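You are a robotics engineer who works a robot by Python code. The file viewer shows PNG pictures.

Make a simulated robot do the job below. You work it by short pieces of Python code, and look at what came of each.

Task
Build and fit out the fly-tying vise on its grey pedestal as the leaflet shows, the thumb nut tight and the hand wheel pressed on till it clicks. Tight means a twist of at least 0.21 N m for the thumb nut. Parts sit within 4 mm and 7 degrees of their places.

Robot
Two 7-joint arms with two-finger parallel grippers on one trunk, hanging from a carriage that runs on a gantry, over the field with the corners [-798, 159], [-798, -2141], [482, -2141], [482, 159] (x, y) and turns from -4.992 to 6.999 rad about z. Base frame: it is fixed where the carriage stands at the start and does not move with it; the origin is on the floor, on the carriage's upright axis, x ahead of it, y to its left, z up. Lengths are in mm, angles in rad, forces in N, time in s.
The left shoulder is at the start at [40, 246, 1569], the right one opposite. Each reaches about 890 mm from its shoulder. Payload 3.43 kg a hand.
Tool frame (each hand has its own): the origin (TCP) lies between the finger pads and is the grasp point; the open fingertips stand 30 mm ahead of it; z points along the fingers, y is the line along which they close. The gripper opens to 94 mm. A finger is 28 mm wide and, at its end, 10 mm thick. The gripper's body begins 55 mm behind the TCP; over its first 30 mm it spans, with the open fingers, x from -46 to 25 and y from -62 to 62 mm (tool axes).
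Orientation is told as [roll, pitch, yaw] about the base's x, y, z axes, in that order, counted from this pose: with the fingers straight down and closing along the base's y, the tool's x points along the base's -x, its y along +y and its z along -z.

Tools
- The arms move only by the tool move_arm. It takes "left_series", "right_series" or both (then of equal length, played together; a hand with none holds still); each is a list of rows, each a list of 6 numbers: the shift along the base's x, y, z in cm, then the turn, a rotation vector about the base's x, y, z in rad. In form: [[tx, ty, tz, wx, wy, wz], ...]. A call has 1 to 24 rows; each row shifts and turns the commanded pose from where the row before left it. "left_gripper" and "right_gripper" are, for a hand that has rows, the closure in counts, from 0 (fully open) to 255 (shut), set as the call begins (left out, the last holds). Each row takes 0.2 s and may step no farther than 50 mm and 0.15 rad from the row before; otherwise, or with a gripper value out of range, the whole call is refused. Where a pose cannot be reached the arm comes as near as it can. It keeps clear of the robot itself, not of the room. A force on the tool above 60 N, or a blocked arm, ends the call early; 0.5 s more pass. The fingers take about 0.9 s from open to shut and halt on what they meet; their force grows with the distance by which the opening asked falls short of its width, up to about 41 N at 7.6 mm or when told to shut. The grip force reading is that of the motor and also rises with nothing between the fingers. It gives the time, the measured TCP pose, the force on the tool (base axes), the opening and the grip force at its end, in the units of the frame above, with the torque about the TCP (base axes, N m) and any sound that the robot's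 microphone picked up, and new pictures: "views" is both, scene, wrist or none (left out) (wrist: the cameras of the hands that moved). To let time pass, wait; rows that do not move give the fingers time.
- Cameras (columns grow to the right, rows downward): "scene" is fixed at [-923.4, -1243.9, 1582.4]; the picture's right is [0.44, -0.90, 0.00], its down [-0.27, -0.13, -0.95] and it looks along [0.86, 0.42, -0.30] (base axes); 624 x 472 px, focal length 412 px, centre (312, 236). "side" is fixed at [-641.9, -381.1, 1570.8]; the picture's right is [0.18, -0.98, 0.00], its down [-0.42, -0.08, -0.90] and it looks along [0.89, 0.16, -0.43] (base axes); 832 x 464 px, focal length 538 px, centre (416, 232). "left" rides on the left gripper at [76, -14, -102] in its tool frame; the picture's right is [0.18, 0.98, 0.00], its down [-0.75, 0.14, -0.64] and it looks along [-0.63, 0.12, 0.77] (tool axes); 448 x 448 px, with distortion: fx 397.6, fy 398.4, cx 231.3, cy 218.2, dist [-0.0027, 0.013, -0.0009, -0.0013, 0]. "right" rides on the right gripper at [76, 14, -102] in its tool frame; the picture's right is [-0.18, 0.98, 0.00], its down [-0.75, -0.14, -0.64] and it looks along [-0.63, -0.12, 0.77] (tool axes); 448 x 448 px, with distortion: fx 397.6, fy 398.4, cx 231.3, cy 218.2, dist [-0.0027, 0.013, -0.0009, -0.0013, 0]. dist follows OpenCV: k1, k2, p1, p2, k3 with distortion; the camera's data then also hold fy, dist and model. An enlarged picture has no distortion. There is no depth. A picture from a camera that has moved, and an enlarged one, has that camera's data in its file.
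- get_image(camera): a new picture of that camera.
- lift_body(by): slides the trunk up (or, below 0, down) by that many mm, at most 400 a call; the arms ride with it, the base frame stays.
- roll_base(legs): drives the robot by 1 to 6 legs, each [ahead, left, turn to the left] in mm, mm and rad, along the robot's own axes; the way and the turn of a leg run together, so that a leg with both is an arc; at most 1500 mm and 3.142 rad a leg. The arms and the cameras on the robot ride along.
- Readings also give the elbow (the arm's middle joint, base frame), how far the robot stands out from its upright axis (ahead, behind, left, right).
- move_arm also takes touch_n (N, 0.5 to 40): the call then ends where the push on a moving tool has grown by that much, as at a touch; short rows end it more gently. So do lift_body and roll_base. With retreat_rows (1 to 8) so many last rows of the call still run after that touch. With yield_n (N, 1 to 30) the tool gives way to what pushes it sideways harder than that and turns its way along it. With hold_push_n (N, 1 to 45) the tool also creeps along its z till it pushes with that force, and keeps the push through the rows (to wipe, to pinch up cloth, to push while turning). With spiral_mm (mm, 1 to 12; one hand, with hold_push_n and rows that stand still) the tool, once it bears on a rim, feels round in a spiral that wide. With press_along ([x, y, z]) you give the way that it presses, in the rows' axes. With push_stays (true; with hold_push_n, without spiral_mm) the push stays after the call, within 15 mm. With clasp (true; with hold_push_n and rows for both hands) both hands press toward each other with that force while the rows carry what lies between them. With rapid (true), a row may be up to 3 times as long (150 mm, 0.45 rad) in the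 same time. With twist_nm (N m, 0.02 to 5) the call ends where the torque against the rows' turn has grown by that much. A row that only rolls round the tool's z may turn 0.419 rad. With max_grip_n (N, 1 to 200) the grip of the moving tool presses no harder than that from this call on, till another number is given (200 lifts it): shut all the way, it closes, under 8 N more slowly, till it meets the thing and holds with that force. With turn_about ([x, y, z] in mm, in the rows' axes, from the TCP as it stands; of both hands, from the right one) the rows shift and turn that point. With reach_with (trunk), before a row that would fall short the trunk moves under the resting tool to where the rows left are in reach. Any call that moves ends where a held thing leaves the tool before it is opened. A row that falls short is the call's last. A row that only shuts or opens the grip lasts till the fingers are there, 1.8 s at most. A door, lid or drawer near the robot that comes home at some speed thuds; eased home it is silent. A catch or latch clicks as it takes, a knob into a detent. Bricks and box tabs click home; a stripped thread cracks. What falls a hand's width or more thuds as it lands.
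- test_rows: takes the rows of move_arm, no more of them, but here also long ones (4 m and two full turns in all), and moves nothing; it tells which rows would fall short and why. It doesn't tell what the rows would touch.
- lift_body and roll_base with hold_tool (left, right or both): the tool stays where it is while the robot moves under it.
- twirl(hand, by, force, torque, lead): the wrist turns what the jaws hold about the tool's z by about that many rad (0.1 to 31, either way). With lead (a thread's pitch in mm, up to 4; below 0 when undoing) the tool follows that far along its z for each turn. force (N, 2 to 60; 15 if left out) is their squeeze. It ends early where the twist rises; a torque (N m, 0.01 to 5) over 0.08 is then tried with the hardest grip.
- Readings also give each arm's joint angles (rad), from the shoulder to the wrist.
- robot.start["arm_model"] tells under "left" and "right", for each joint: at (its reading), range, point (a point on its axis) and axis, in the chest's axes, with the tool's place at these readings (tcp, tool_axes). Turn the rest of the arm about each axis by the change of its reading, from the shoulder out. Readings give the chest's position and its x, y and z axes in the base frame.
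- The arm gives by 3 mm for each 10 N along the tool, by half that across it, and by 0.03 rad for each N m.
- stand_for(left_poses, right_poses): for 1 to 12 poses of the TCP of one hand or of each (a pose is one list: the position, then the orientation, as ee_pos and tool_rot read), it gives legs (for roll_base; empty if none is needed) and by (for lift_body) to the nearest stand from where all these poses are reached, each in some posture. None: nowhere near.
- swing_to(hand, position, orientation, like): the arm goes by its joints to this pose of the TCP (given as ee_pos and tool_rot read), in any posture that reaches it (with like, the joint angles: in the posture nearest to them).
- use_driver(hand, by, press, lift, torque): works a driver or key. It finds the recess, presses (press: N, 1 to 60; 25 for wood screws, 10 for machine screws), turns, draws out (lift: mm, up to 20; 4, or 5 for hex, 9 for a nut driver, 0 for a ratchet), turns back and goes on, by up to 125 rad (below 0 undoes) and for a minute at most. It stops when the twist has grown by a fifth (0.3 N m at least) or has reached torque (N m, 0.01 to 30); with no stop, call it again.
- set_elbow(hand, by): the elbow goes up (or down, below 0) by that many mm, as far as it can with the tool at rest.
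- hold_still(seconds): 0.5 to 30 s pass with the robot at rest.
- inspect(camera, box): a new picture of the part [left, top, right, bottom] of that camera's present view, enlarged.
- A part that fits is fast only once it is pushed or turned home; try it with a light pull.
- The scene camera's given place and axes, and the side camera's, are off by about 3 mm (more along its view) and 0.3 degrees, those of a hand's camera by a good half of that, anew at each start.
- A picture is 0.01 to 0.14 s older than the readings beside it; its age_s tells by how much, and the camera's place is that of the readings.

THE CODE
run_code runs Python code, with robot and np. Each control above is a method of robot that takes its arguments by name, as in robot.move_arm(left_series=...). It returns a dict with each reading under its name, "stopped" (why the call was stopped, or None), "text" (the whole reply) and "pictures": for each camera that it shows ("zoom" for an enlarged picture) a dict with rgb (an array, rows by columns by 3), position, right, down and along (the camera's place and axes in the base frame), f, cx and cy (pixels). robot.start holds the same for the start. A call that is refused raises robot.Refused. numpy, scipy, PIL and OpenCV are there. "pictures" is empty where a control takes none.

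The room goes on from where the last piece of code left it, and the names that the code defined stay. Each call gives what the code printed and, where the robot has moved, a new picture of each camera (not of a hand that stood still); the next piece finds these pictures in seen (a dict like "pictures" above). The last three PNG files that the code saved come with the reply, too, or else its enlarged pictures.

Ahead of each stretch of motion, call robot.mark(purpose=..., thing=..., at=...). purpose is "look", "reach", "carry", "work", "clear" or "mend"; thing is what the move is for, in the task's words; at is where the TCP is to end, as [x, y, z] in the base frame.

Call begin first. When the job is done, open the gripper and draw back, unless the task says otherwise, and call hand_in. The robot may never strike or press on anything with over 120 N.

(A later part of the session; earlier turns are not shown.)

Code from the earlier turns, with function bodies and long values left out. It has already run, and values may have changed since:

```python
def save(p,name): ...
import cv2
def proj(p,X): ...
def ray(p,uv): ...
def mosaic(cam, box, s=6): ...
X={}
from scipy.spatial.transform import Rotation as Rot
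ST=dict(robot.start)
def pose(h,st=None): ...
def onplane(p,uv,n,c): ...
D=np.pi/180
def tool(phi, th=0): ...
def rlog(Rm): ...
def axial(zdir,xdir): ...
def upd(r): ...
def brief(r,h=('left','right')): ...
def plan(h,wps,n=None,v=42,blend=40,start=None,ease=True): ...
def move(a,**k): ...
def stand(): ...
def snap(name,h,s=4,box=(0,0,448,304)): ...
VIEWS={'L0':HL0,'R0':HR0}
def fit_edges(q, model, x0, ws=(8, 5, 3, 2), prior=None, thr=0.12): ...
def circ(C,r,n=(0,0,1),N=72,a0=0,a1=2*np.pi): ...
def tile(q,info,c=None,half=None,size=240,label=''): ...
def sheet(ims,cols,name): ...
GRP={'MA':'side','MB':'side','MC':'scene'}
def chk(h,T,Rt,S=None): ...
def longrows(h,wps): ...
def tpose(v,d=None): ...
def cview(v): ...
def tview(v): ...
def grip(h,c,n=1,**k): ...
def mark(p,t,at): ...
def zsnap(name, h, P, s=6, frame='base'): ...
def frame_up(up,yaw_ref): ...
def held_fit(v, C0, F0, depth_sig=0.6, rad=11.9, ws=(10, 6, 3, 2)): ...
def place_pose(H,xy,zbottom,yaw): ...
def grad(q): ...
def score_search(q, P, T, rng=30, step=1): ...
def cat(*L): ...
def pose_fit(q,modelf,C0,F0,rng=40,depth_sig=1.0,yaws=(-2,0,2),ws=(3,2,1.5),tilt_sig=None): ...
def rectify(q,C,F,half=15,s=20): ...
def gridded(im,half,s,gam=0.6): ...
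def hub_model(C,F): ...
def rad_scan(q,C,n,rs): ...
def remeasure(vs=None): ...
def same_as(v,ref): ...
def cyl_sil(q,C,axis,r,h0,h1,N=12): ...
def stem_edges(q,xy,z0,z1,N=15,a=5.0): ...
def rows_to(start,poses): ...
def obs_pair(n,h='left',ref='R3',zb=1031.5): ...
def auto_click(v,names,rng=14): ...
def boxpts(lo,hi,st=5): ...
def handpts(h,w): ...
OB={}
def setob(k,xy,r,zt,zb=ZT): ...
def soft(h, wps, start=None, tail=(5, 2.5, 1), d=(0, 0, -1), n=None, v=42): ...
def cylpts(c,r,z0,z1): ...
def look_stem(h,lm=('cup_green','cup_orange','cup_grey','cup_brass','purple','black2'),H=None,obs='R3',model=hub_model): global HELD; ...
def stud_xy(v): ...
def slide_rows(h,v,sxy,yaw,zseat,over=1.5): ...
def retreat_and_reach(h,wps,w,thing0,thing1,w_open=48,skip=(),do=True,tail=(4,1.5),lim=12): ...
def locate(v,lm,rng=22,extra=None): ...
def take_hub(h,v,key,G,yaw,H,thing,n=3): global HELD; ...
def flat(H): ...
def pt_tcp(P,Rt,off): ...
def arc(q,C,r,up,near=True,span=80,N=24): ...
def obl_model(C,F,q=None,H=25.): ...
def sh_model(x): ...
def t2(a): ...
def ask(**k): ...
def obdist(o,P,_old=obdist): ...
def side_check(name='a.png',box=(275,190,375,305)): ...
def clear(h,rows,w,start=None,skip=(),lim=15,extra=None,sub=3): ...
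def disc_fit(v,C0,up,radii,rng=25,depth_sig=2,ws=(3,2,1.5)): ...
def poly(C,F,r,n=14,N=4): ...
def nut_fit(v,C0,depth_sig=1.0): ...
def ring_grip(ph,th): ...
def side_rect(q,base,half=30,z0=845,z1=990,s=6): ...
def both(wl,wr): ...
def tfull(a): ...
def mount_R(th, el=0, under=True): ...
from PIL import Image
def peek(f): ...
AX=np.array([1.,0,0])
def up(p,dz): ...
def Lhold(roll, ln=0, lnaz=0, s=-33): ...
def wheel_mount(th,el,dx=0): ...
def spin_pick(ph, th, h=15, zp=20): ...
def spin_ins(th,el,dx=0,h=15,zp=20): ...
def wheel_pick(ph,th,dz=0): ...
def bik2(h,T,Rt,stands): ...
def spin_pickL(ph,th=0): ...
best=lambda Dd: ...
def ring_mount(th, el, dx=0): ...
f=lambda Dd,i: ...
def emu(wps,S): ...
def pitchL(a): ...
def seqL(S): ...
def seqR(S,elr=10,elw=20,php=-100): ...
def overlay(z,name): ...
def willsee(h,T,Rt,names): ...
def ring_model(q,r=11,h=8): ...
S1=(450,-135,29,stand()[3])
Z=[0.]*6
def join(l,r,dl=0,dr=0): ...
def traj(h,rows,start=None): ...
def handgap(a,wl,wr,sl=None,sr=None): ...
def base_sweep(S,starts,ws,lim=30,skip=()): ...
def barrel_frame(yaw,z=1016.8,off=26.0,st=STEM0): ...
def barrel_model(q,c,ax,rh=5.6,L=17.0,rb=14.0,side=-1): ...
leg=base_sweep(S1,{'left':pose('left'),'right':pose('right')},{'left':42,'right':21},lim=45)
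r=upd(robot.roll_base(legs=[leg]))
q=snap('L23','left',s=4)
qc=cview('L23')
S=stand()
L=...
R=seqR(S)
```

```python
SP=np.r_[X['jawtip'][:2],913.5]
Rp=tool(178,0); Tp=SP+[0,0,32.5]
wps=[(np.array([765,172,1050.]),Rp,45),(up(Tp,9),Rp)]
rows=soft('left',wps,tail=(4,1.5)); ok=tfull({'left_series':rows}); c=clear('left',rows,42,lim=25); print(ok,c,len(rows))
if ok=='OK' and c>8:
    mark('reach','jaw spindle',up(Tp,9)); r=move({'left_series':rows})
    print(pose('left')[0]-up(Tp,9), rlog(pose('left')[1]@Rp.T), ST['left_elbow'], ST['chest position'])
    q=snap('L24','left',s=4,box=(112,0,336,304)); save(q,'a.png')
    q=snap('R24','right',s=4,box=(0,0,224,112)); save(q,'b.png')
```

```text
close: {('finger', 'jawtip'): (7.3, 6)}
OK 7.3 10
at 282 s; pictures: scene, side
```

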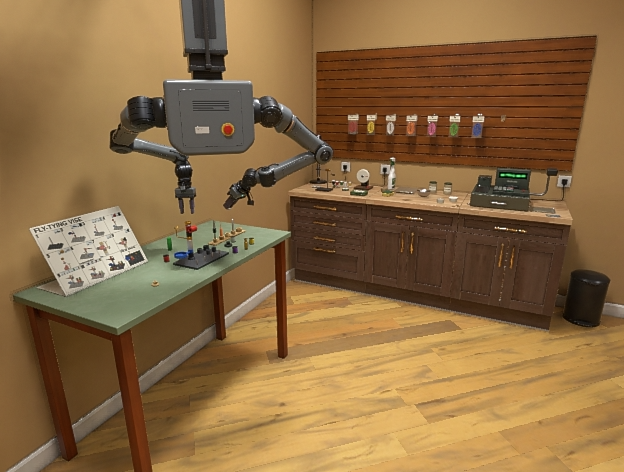

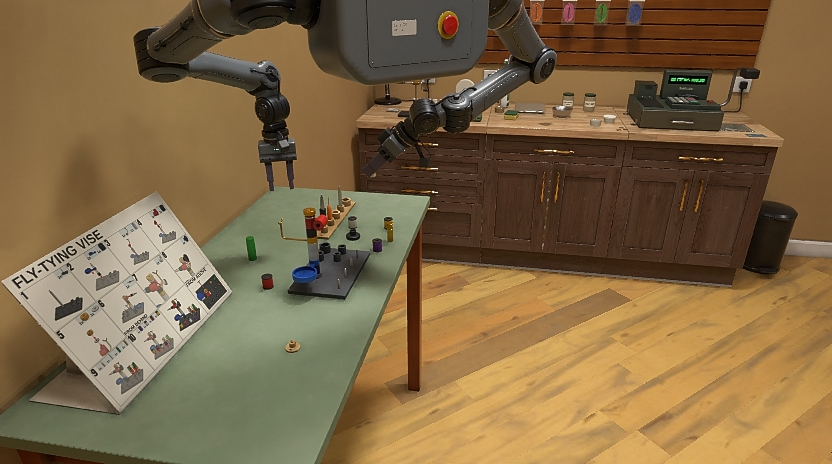

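```python
wps=[(np.array([770,169,1058.]),Rp,45),(up(Tp,9),Rp)]
rows=soft('left',wps,tail=(4,1.5)); ok=tfull({'left_series':rows}); c=clear('left',rows,42,lim=25); print(ok,c,len(rows))
if ok=='OK' and c>7:
    mark('reach','jaw spindle',up(Tp,9)); r=move({'left_series':rows})
    print(pose('left')[0]-up(Tp,9), rlog(pose('left')[1]@Rp.T), ST['left_elbow'], ST['chest position'])
    q=snap('L24','left',s=4,box=(112,0,336,304)); save(q,'a.png')
    q=snap('R24','right',s=4,box=(0,0,224,112)); save(q,'b.png')
```

```text
close: {('finger', 'jawtip'): (9.1, 6)}
OK 9.1 10
t 284.6 stopped: None
  left [773.8, 169.8, 956.3] [-0.003, -0.002, -0.034] F [-0.2, 0.8, -0.3] T [-0.03, 0.01, 0.0] open 41.6 0.0 q [1.054, -0.164, -1.932, 0.682, -1.012, -0.127, 1.66]
  > left joints allow a turn about the tool's z of: [5.061, -2.967]
  > stops so far: 1
[1.09 1.05 1.3 ] [-0. -0.  0.] [536.1, 197.3, 1375.0] [420.6, -144.6, 1548.5]
at 285 s; pictures: scene, left, side, a.png, b.png
```

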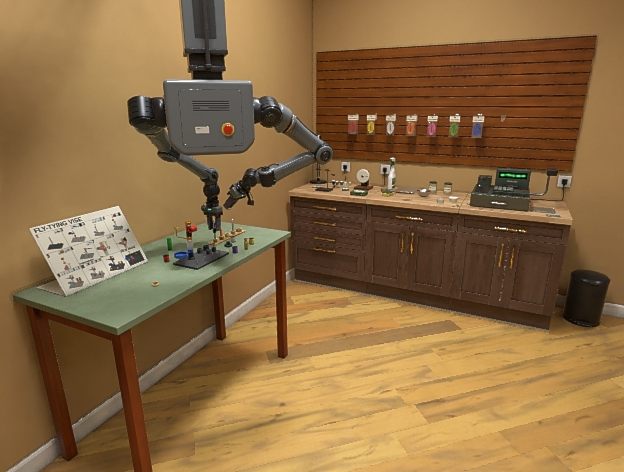

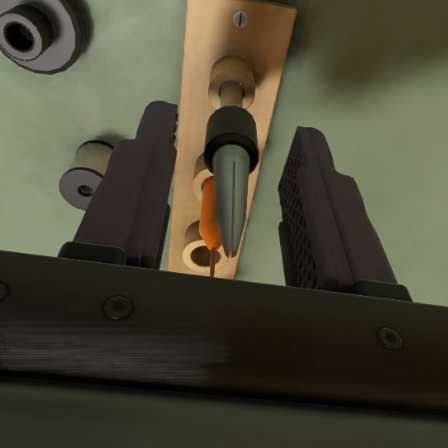

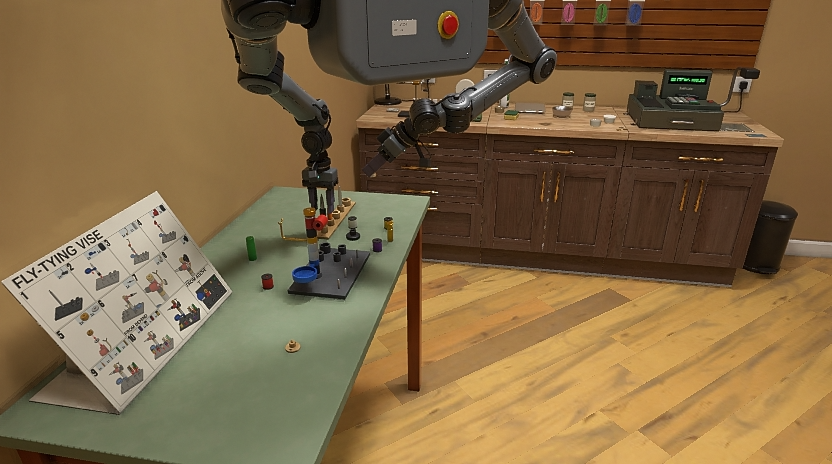

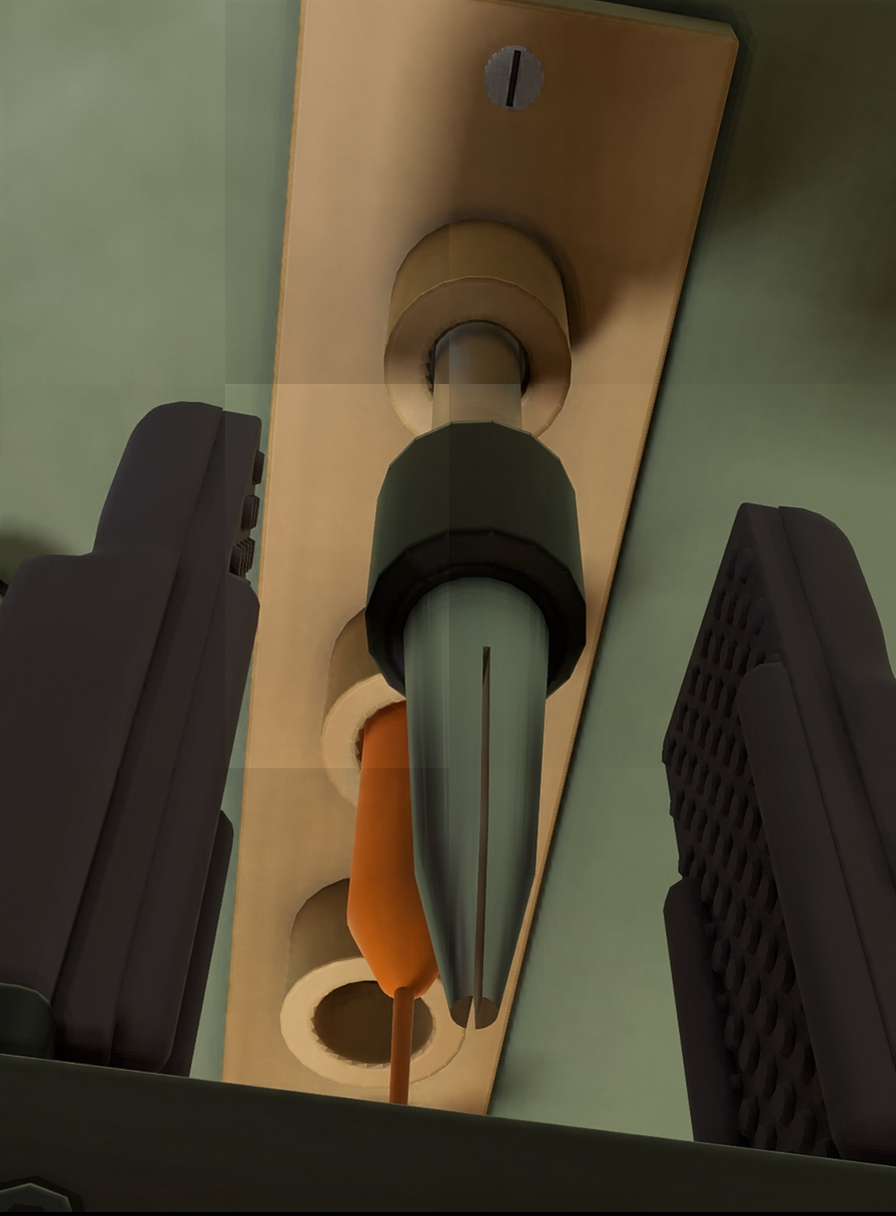

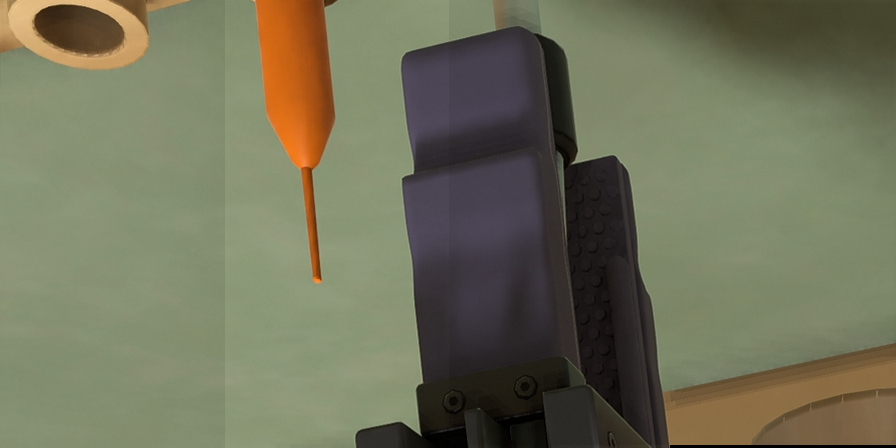

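```python
qf=snap('L24f','left',s=4,box=(0,0,112,224))
def cone_sil(q,C,u,r0,h0,r1,h1,N=8):
    d=np.array(C)+u*(h0+h1)/2-q['position']; a=d@u; d=d-u*a; L=np.linalg.norm(d); d/=L; e=np.cross(u,d)
    k=(r1-r0)/(h1-h0); rm=(r0+r1)/2
    c=np.clip((rm-k*a)/L,-1,1); s=np.sqrt(1-c*c)   # tangency: camera at -L d, -a along u
    P=[];T=[]
    for sg in(-1,1):
        n=-d*c+sg*e*s
        for h in np.linspace(h0,h1,N): P.append(C+u*h+n*(r0+k*(h-h0))); T.append((u+k*n)/np.hypot(1,k))
    return np.array(P),np.array(T)
SPD=dict(rc=9.9,hc=20.,rj0=7.,hk=52.,rk=5.,ht=69.,rt=1.7,rs=5.,ls=56.)
def spindle_model(q,C,u,p,shaft=(-30,-12),collar_sil=True,end=False):
    L=[arc(q,C,p['rc'],u,True,75,16),arc(q,C+u*p['hc'],p['rc'],u,True,85,18),cone_sil(q,C,u,p['rj0'],22,p['rk'],p['hk'],10),cone_sil(q,C,u,p['rk'],p['hk'],p['rt'],p['ht'],8),circ(C+u*p['ht'],p['rt'],u,12),cyl_sil(q,C,u,p['rs'],shaft[0],shaft[1],10)]
    if collar_sil: L.append(cyl_sil(q,C,u,p['rc'],2,18,8))
    if end: L.append(arc(q,C-u*p['ls'],p['rs']-p.get('ch',1),u,True,60,12))
    return cat(*L)
t,Rm=pose('left'); q=tview('L24'); C0=Rm.T@(SP-t); u0=Rm.T@[0,0,1.]
keys=['hc','rj0','hk','rk','ht','rt','rs','rc']
def unit(v): return v/np.linalg.norm(v)
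def mdl(x): 
    p=dict(SPD); p.update({k:SPD[k]+x[5+i] for i,k in enumerate(keys)})
    return spindle_model(q,C0+x[:3],unit(u0+[x[3]*D,x[4]*D,0]),p)
x,info=fit_edges(q,mdl,np.zeros(13),ws=(14,8,5,3,2),prior=[1,1.5,1,0.7,1,2,1,4,1,1.5,0.5,0.2,0.15],thr=0.08)
print('C',C0+x[:3],'base diff',Rm@x[:3],'tilt',x[3:5],{k:round(SPD[k]+x[5+i],2) for i,k in enumerate(keys)},info['inl'])
sheet([tile(q,info,size=900,half=400)],1,'a.png')
```

```text
C [ 1.32 -0.36 42.82] base diff [-0.16  0.61 -0.02] tilt [-0.19  0.17] {'hc': np.float64(21.06), 'rj0': np.float64(6.51), 'hk': np.float64(54.22), 'rk': np.float64(4.45), 'ht': np.float64(68.84), 'rt': np.float64(1.59), 'rs': np.float64(4.95), 'rc': np.float64(9.94)} 0.8813559322033898
at 285 s; pictures: a.png
```

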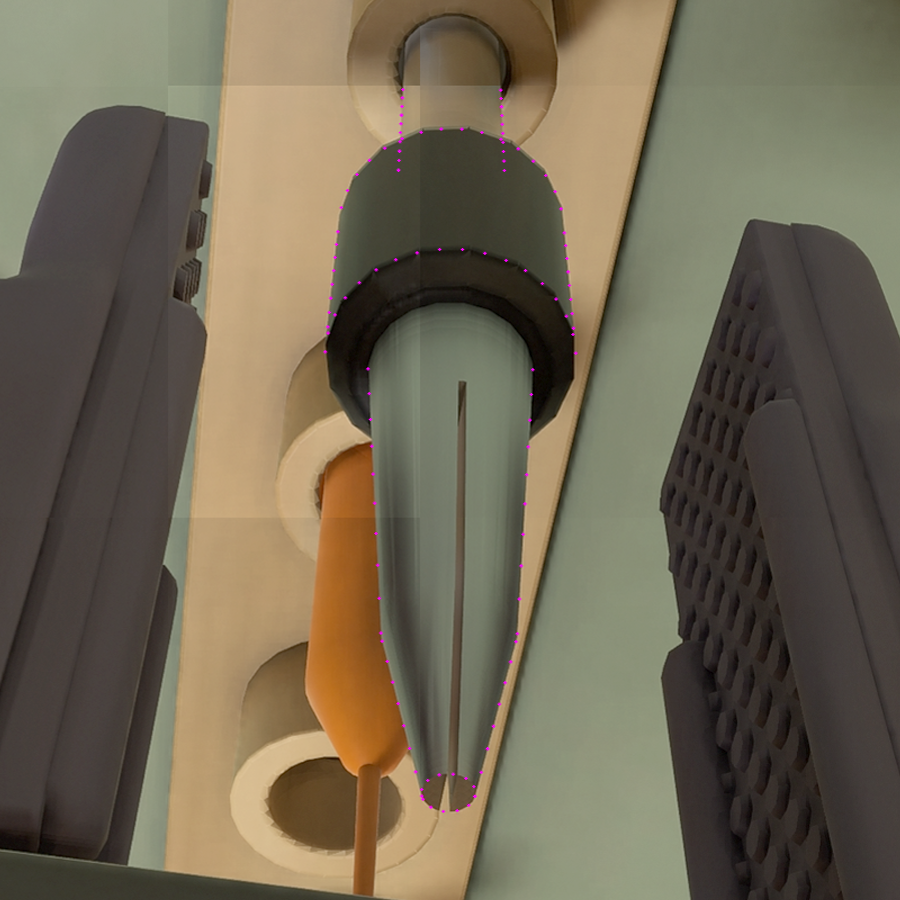

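```python
SPD.update({k:float(SPD[k]+x[5+i]) for i,k in enumerate(keys)})
C=C0+x[:3]; desS=np.array([0,0,32.5]); sh=Rm@(C-desS); print(sh)
rows=[[sh[0]/10,sh[1]/10,sh[2]*0.45/10,0,0,0],[0,0,sh[2]*0.35/10,0,0,0],[0,0,sh[2]*0.2/10,0,0,0]]
mark('reach','jaw spindle',t+sh); r=move({'left_series':rows},touch_n=5)
def fit_spindle(v,C0,u0,shaft=(-30,-18),collar_sil=True,prior=(1,1.5,1,0.7,1),ws=(12,7,4,2),end=False):
    q=tview(v); x,info=fit_edges(q,lambda x:spindle_model(q,C0+x[:3],unit(u0+[x[3]*D,x[4]*D,0]),SPD,shaft,collar_sil,end),np.zeros(5),ws=ws,prior=list(prior),thr=0.08)
    return C0+x[:3],unit(u0+[x[3]*D,x[4]*D,0]),info,q
snap('L25','left',s=4,box=(176,0,288,304)); C,u,info,q=fit_spindle('L25',desS,np.array([0,0,-1.]))
print(C,u/D,info['inl'])
if r['stopped'] is None and abs(C[1])<1.0 and abs(C[2]-32.5)<1.6:
    grip('left',255,max_grip_n=200)
    snap('gL25','left',s=4,box=(176,0,288,304)); C,u,info,q=fit_spindle('gL25',C,u,collar_sil=False); print(C,u/D,info['inl'])
sheet([tile(q,info,size=900,half=450)],1,'a.png')
```

```text
[ -1.31  -0.35 -10.32]
t 285.7 stopped: None
  left [771.0, 167.9, 943.5] [-0.003, -0.002, -0.034] F [0.2, 0.3, -0.2] T [0.02, -0.01, -0.02] open 41.6 0.1 q [1.026, -0.188, -1.946, 0.62, -0.99, -0.113, 1.632]
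  > left joints allow a turn about the tool's z of: [5.061, -2.967]
  > stops so far: 1
[-2.86  1.44 35.2 ] [  0.9   -0.9  -57.28] 0.4576271186440678
at 286 s; pictures: scene, left, side, a.png
```

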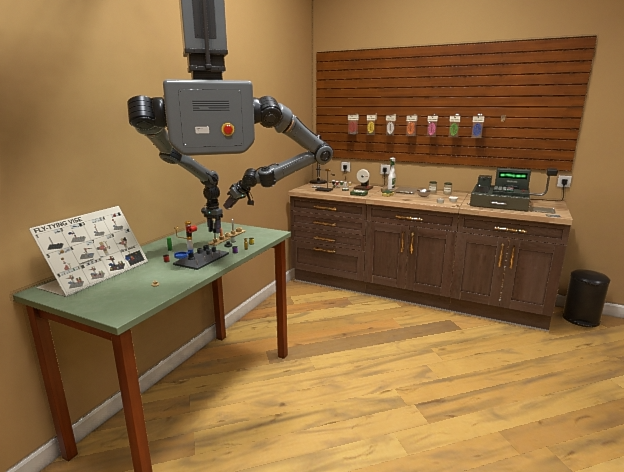

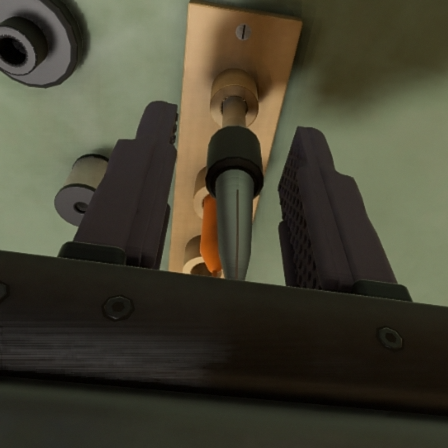

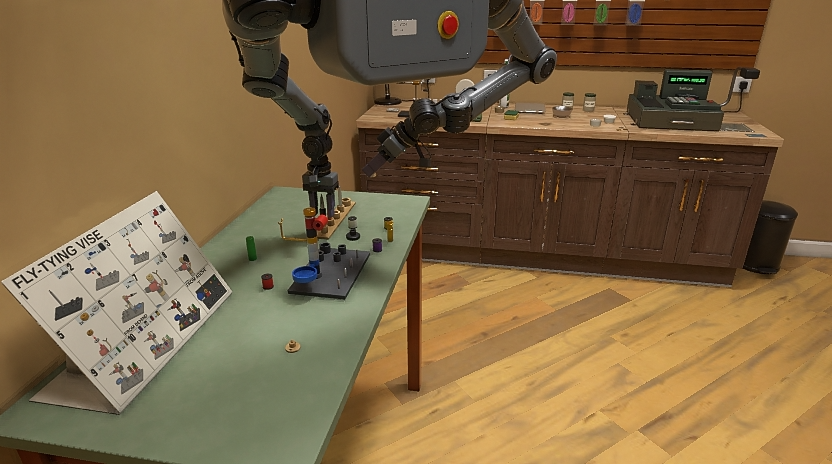

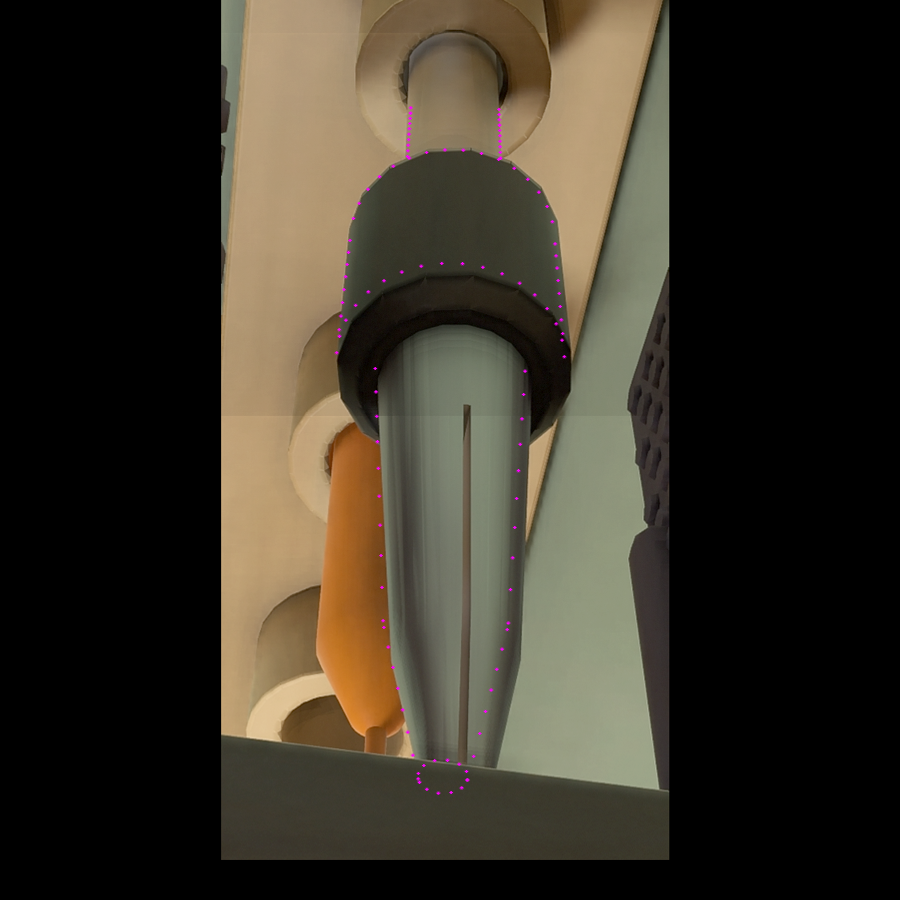

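```python
def spindle_model(q,C,u,p,shaft=(-30,-12),collar_sil=True,end=False,tip=False):
    L=[arc(q,C,p['rc'],u,True,75,16),arc(q,C+u*p['hc'],p['rc'],u,True,85,18),cone_sil(q,C,u,p['rj0'],22,p['rk'],p['hk'],12),cyl_sil(q,C,u,p['rs'],shaft[0],shaft[1],10)]
    if collar_sil: L.append(cyl_sil(q,C,u,p['rc'],2,18,8))
    if end: L.append(arc(q,C-u*p['ls'],p['rs']-p.get('ch',1),u,True,60,12))
    return cat(*L)
t,Rm=pose('left')
C,u,info,q=fit_spindle('L25',Rm.T@(SP+[-0.16,0.6,0]-t),np.array([0,0,-1.]),ws=(10,6,4,2)); print(C,u/D,info['inl'],Rm.T@(SP-t))
sheet([tile(q,info,size=900,half=450)],1,'a.png')
```

```text
[-0.52  1.11 30.64] [ -0.3   -0.04 -57.29] 0.8829787234042553 [-1.62  0.99 30.  ]
at 286 s; pictures: a.png
```

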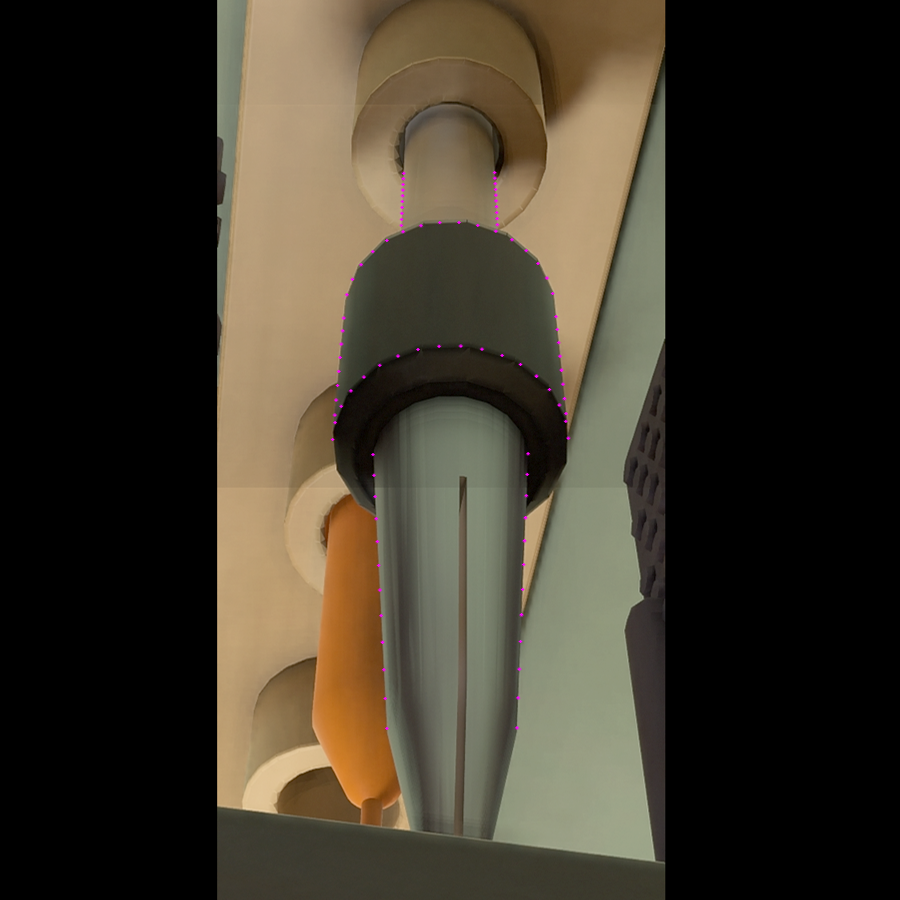

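```python
sh=Rm@(C-np.array([-0.3,0,32.6])); print(sh)
r=move({'left_series':[[sh[0]/10,sh[1]/10,sh[2]/10,0,0,0],Z,Z,Z,Z],'left_gripper':255},max_grip_n=200)
t,Rm=pose('left')
snap('gL25','left',s=4,box=(176,0,288,304)); C,u,info,q=fit_spindle('gL25',np.array([-0.4,0,32.]),np.array([0,0,-1.]),collar_sil=False); print(C,u/D,info['inl'],Rm.T@(SP-t))
sheet([tile(q,info,size=900,half=450)],1,'a.png')
```

```text
[0.26 1.11 1.96]
t 286.8 stopped: None
  left [772.2, 169.1, 946.3] [-0.003, -0.002, -0.034] F [1.0, -0.2, 0.0] T [0.02, 0.01, 0.01] open 19.0 40.9 q [1.031, -0.183, -1.941, 0.63, -0.993, -0.115, 1.635]
  > left joints allow a turn about the tool's z of: [5.061, -2.967]
  > stops so far: 1
[-0.18 -0.09 33.24] [ -0.42   0.12 -57.29] 0.7435897435897436 [-0.46 -0.24 32.8 ]
at 287 s; pictures: scene, left, side, a.png
```

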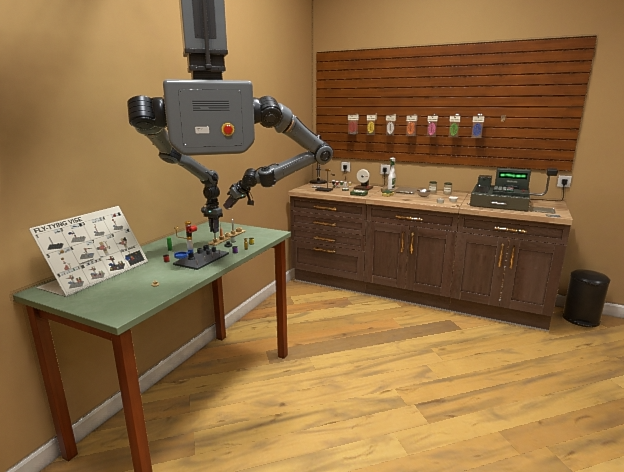

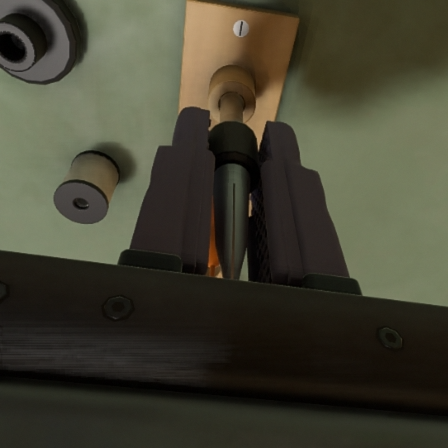

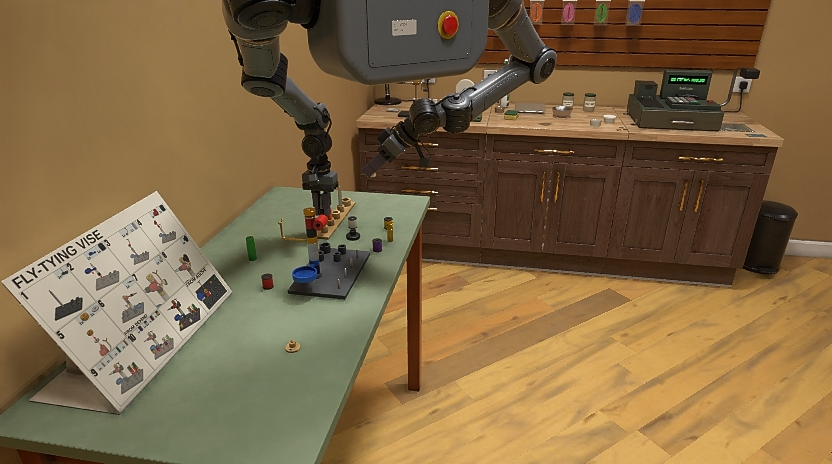

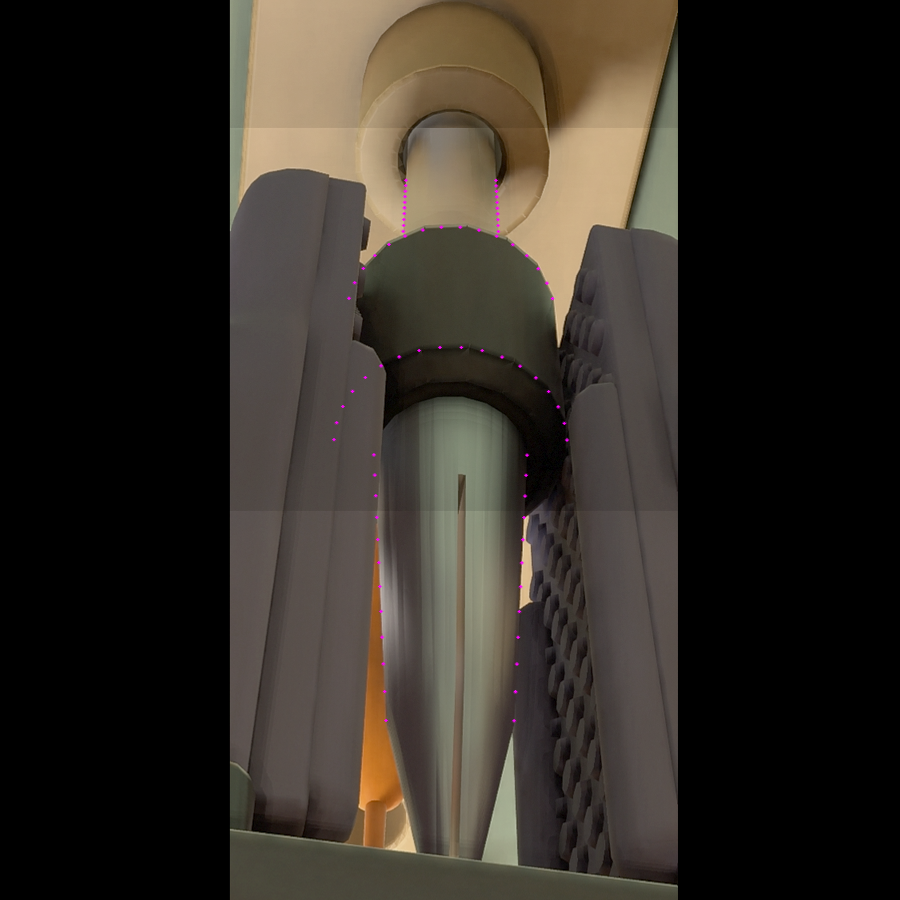

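```python
CS,US=C.copy(),u.copy()
YAW=0.4; BC,BAX=barrel_frame(YAW,1017.0,25.8); BF=BC-17*BAX; print(BF,BAX)
def align(Rt,vt,vb):
    # smallest turn of Rt that brings tool vector vt onto base vector vb
    a_=Rt@unit(np.array(vt,float)); b_=unit(np.array(vb,float)); w=np.cross(a_,b_); s=np.linalg.norm(w)
    return Rt if s<1e-9 else Rot.from_rotvec(w/s*np.arctan2(s,a_@b_)).as_matrix()@Rt
RH=align(axial(AX,(0,0,-1)),-US,BAX)
def Lins(gap): return BF-gap*BAX-RH@CS,RH     # gap: collar face to barrel face
pL,RL=pose('left')
lift=[[0,0,d/10,0,0,0] for d in(5,10,16)]
st=(up(pL,31),RL)
wps=[(up(pL,70)+[-3,-2,0],RL,35),(np.array([715,135,1125.]),pitchL(55),80),(np.array([560,95,1168.]),pitchL(80),80),(np.array([385,76,1150.]),pitchL(88),70),(Lins(56+32)[0]+[0,0,25],RH,25),Lins(56+14)]
rowsL=lift+soft('left',wps,start=st,tail=(3,1.2),d=BAX,v=47); print(len(rowsL))
heldL=np.vstack([cylpts((0,0),5,33,92),cylpts((0,0),10,11,33)])
print(clear('left',rowsL,19,lim=35,extra=heldL,skip=('jawtip',)))
RINGC=np.array([9.9,0,26.7]); RINGU=-unit(np.array([1,0,1.]))   # top centre, up
RRm=align(ring_mount(-45,10)[1],RINGU,BAX)
def Rring(gap,off=(0,0,0)): return BC+(17+gap+8)*BAX+np.array(off,float)-RRm@RINGC,RRm
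rowsR=plan('right',[Rring(32,(0,-62,8))]); print(len(rowsR),Rring(32,(0,-62,8))[0])
print(clear('right',rowsR,21,lim=35))
a=join(rowsL,rowsR,dr=1); print(len(a['left_series'])); 
if len(a['left_series'])<=24: print(tfull(a)); print(handgap(a,19,21))
```

```text
[ 485.88   72.98 1017.  ] [1.   0.01 0.  ]
24
close: {('finger', 'orangetip'): (26.2, 1), ('held', 'orangetip'): (30.1, 3), ('held', 'table'): (5.9, 1), ('held', 'stack'): (20.2, 24), ('held', 'barrel'): (11.1, 24)}
11.1
14 [ 585.84   -0.02 1027.06]
close: {}
99
24
OK
[128, 127, 123, 122, 122, 115, 110, 109, 103, 92, 82, 73, 77, 92, 101, 109, 116, 132, 153, 159, 160, 158, 151, 148, 147]
at 287 s; pictures: scene, side
```

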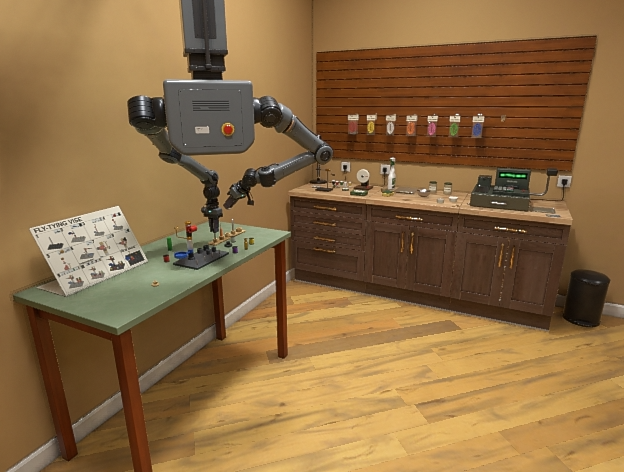

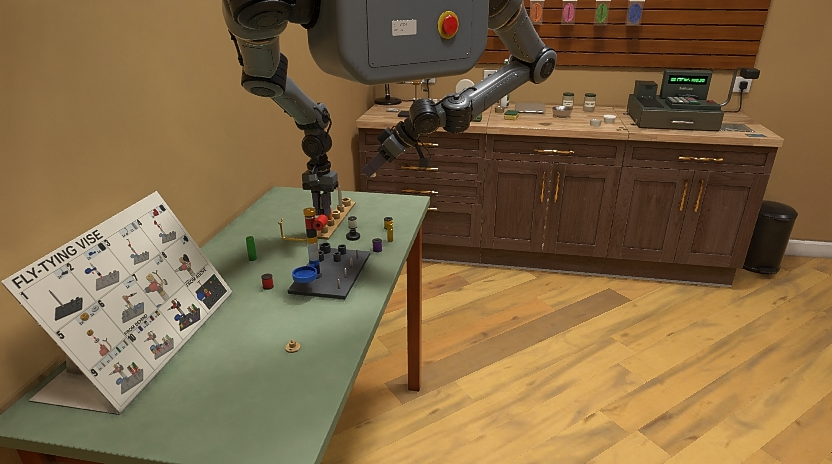

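```python
mark('carry','jaw spindle',Lins(70)[0]); r=move(a)
for h,g in(('left',Lins(70)),('right',Rring(32,(0,-62,8)))): print(h,pose(h)[0]-g[0],rlog(pose(h)[1]@g[1].T)/D,ST[h+'_elbow'])
OB.pop('jawtip',None); setob('rack1',X['rack1'],12,877)
q=snap('L26','left',s=4,box=(112,0,336,304)); save(q,'a.png')
q=snap('R26','right',s=4,box=(0,0,448,224)); save(q,'b.png')
```

```text
t 292.0 stopped: None
  left [383.0, 71.2, 1016.1] [2.963, -1.561, -2.952] F [0.4, -0.4, -0.5] T [0.0, 0.02, -0.01] open 19.0 41.2 q [-0.246, 0.794, -1.546, 1.414, 1.192, 0.742, 0.714]
  right [587.8, -0.1, 1027.6] [1.447, 0.12, 0.787] F [0.9, 0.0, -0.2] T [-0.03, 0.01, -0.02] open 20.9 23.9 q [0.421, 0.749, -1.66, 1.597, 0.003, 0.618, 2.058]
  > left joints allow a turn about the tool's z of: [3.84, -3.665]
  > right joints allow a turn about the tool's z of: [1.745, -5.585]
  > stops so far: 1
left [ 0.36 -1.09 -0.48] [ 0.1  -0.13  0.12] [76.3, 169.9, 1296.4]
right [ 1.96 -0.08  0.54] [ 0.14 -0.12  0.13] [845.0, -361.4, 1301.7]
at 292 s; pictures: scene, right, left, side, a.png, b.png
```

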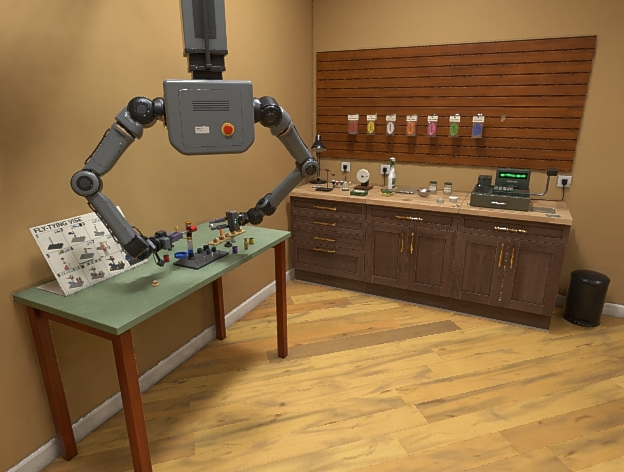

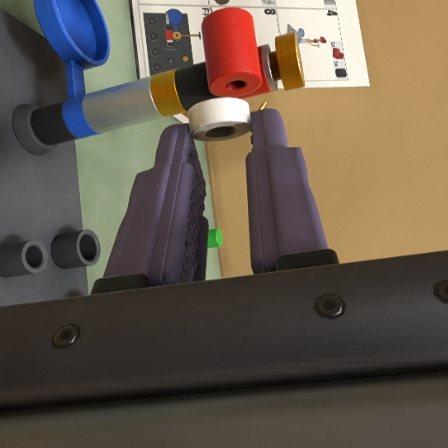

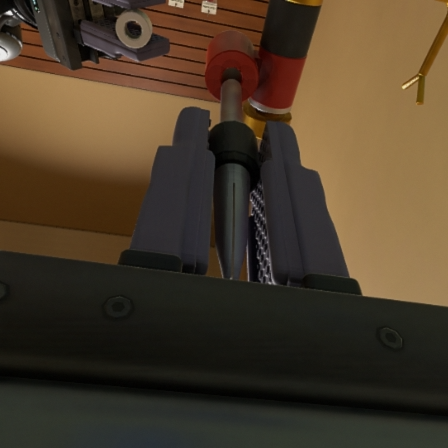

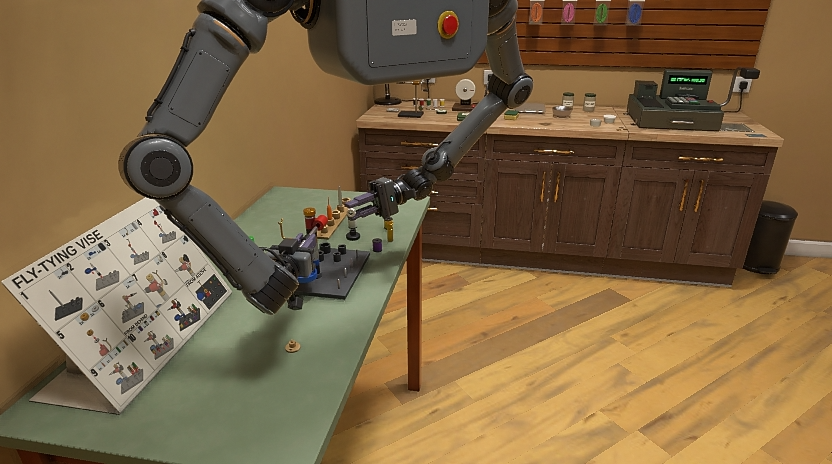

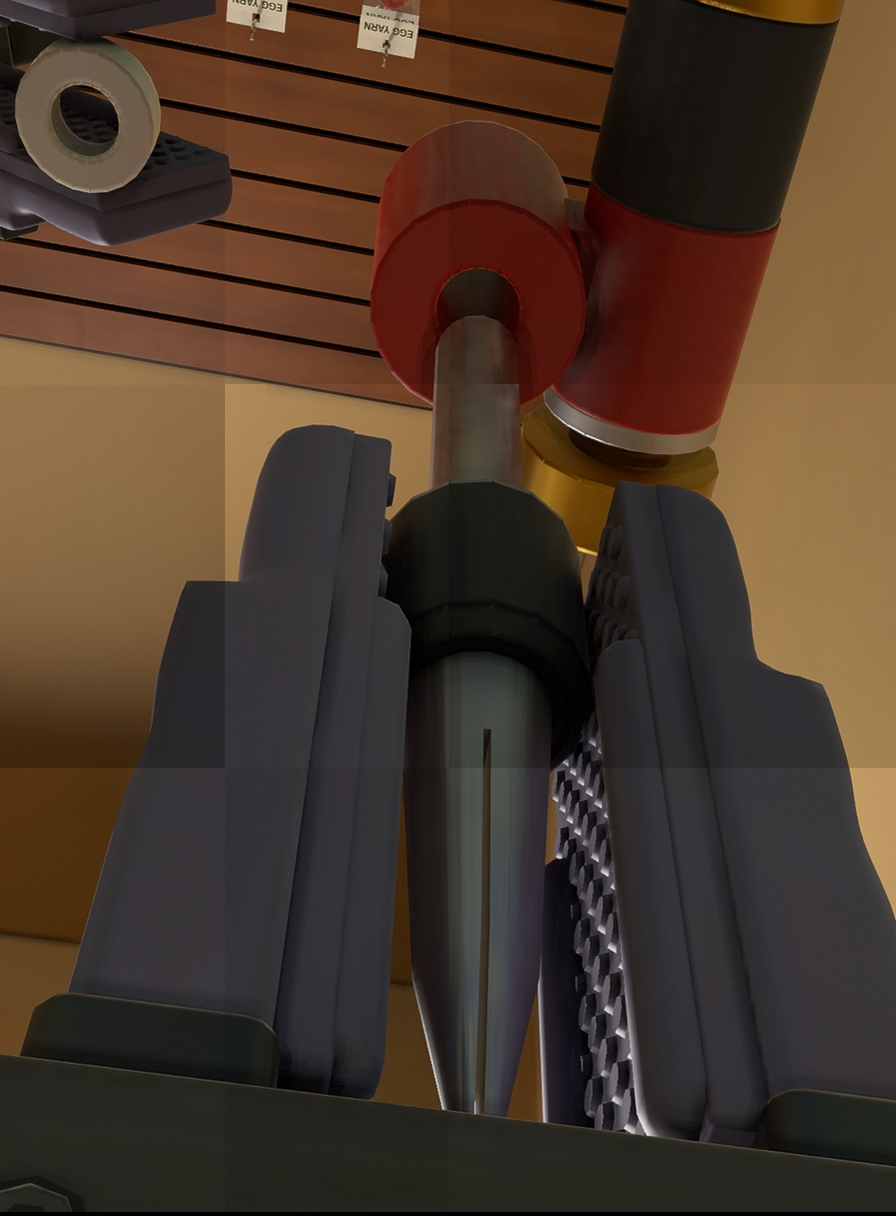

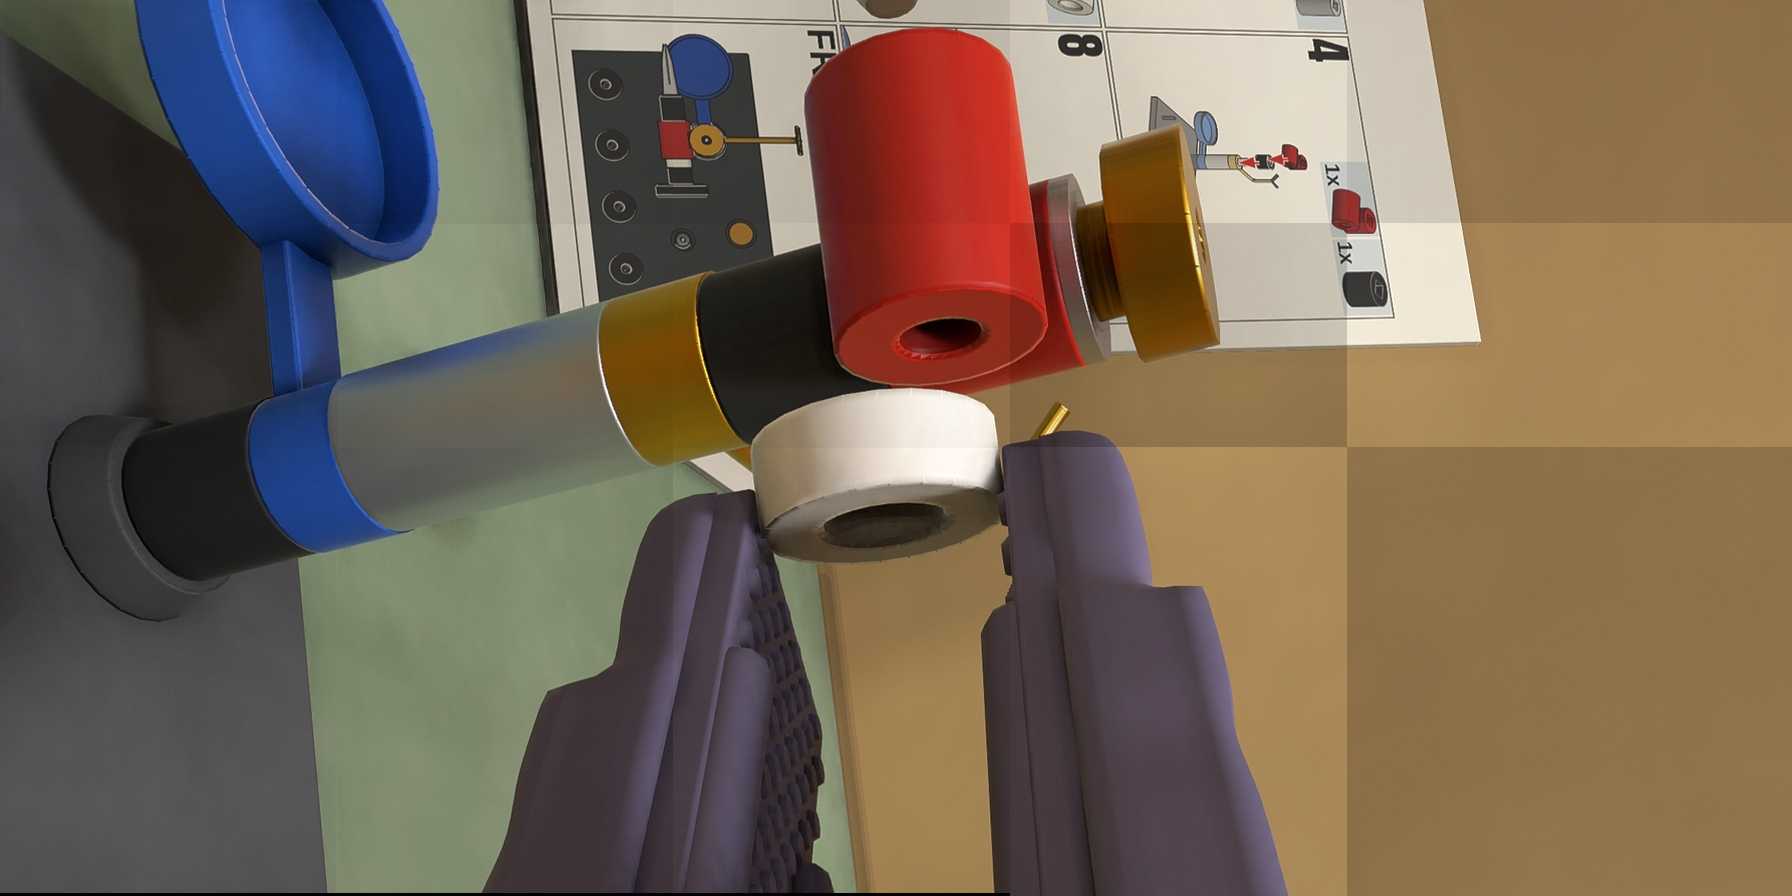

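```python
t,Rm=pose('left')
C,u,info,q=fit_spindle('L26',CS,US,shaft=(-52,-20),collar_sil=False,ws=(6,4,2),prior=(0.5,0.5,0.5,0.7,0.7)); print('spindle',C,u/D,info['inl'],'was',CS,US/D)
t1=tile(q,info,size=700,half=450)
c0=Rm.T@(BC-t); a0=Rm.T@BAX
def bm(x,rh=5.5):
    c=c0+x[:3]; ax=unit(a0+[x[3]*D,x[4]*D,0]); n=c-17*ax
    return cat(arc(q,n,14,ax,True,130,40),arc(q,n,x[5],ax,True,75,14),cyl_sil(q,c,ax,14,-15,15,10),arc(q,c+17*ax,14,ax,True,75,20))
sh_,sc=score_search(q,*bm(np.r_[np.zeros(5),5.8]),rng=25); c0=onplane(q,proj(q,c0)+sh_,[0,0,1],c0[2])
x,inf2=fit_edges(q,bm,np.r_[np.zeros(5),5.8],ws=(6,4,2,1.5),prior=[2,2,1.5,0.5,1,0.5],thr=0.06)
cb=c0+x[:3]; ab=unit(a0+[x[3]*D,x[4]*D,0]); print('barrel face',cb-17*ab,'expected',Rm.T@(BF-t),'axis',ab/D,'exp',a0/D,'rh',x[5],inf2['inl'])
sheet([t1,tile(q,inf2,size=700)],2,'a.png')
# shaft end
xe,ie=fit_edges(q,lambda x:arc(q,C-u*x[0],x[1],u,True,70,16),[56,4.6],ws=(14,8,4,2),prior=[5,0.4],thr=0.05); print('shaft end',xe,ie['inl'])
M=mosaic('side',[295,195,355,260]); VIEWS['Ms2']=M; GRP['Ms2']='side'; qs=cview('Ms2')
im=cv2.resize(M['rgb'],None,fx=2,fy=2,interpolation=cv2.INTER_CUBIC)
for P in(circ(BF,14,BAX,24)[0],circ(t+Rm@(C-u*xe[0]),5,BAX,16)[0]):
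    for p in proj(qs,P)*2+0.5: cv2.circle(im,(int(round(p[0])),int(round(p[1]))),1,(0,255,255),-1)
Image.fromarray(im).save('b.png')
z=zsnap('L26z','left',C-u*58,s=6,frame='tool'); Image.fromarray((255*(z['rgb']/255.)**0.55).astype(np.uint8)).resize((896,896),Image.LANCZOS).save('c.png')
```

```text
spindle [-0.21 -0.09 33.49] [  0.05   0.06 -57.3 ] 0.8076923076923077 was [-0.18 -0.09 33.24] [ -0.42   0.12 -57.29]
barrel face [ -1.08   0.24 103.99] expected [  0.09   0.65 102.9 ] axis [ 0.24 -0.98 57.29] exp [ 0.55 -0.23 57.29] rh 5.365793657551437 0.8297872340425532
shaft end [53.74  4.9 ] 1.0
at 292 s; pictures: a.png, b.png, c.png
```

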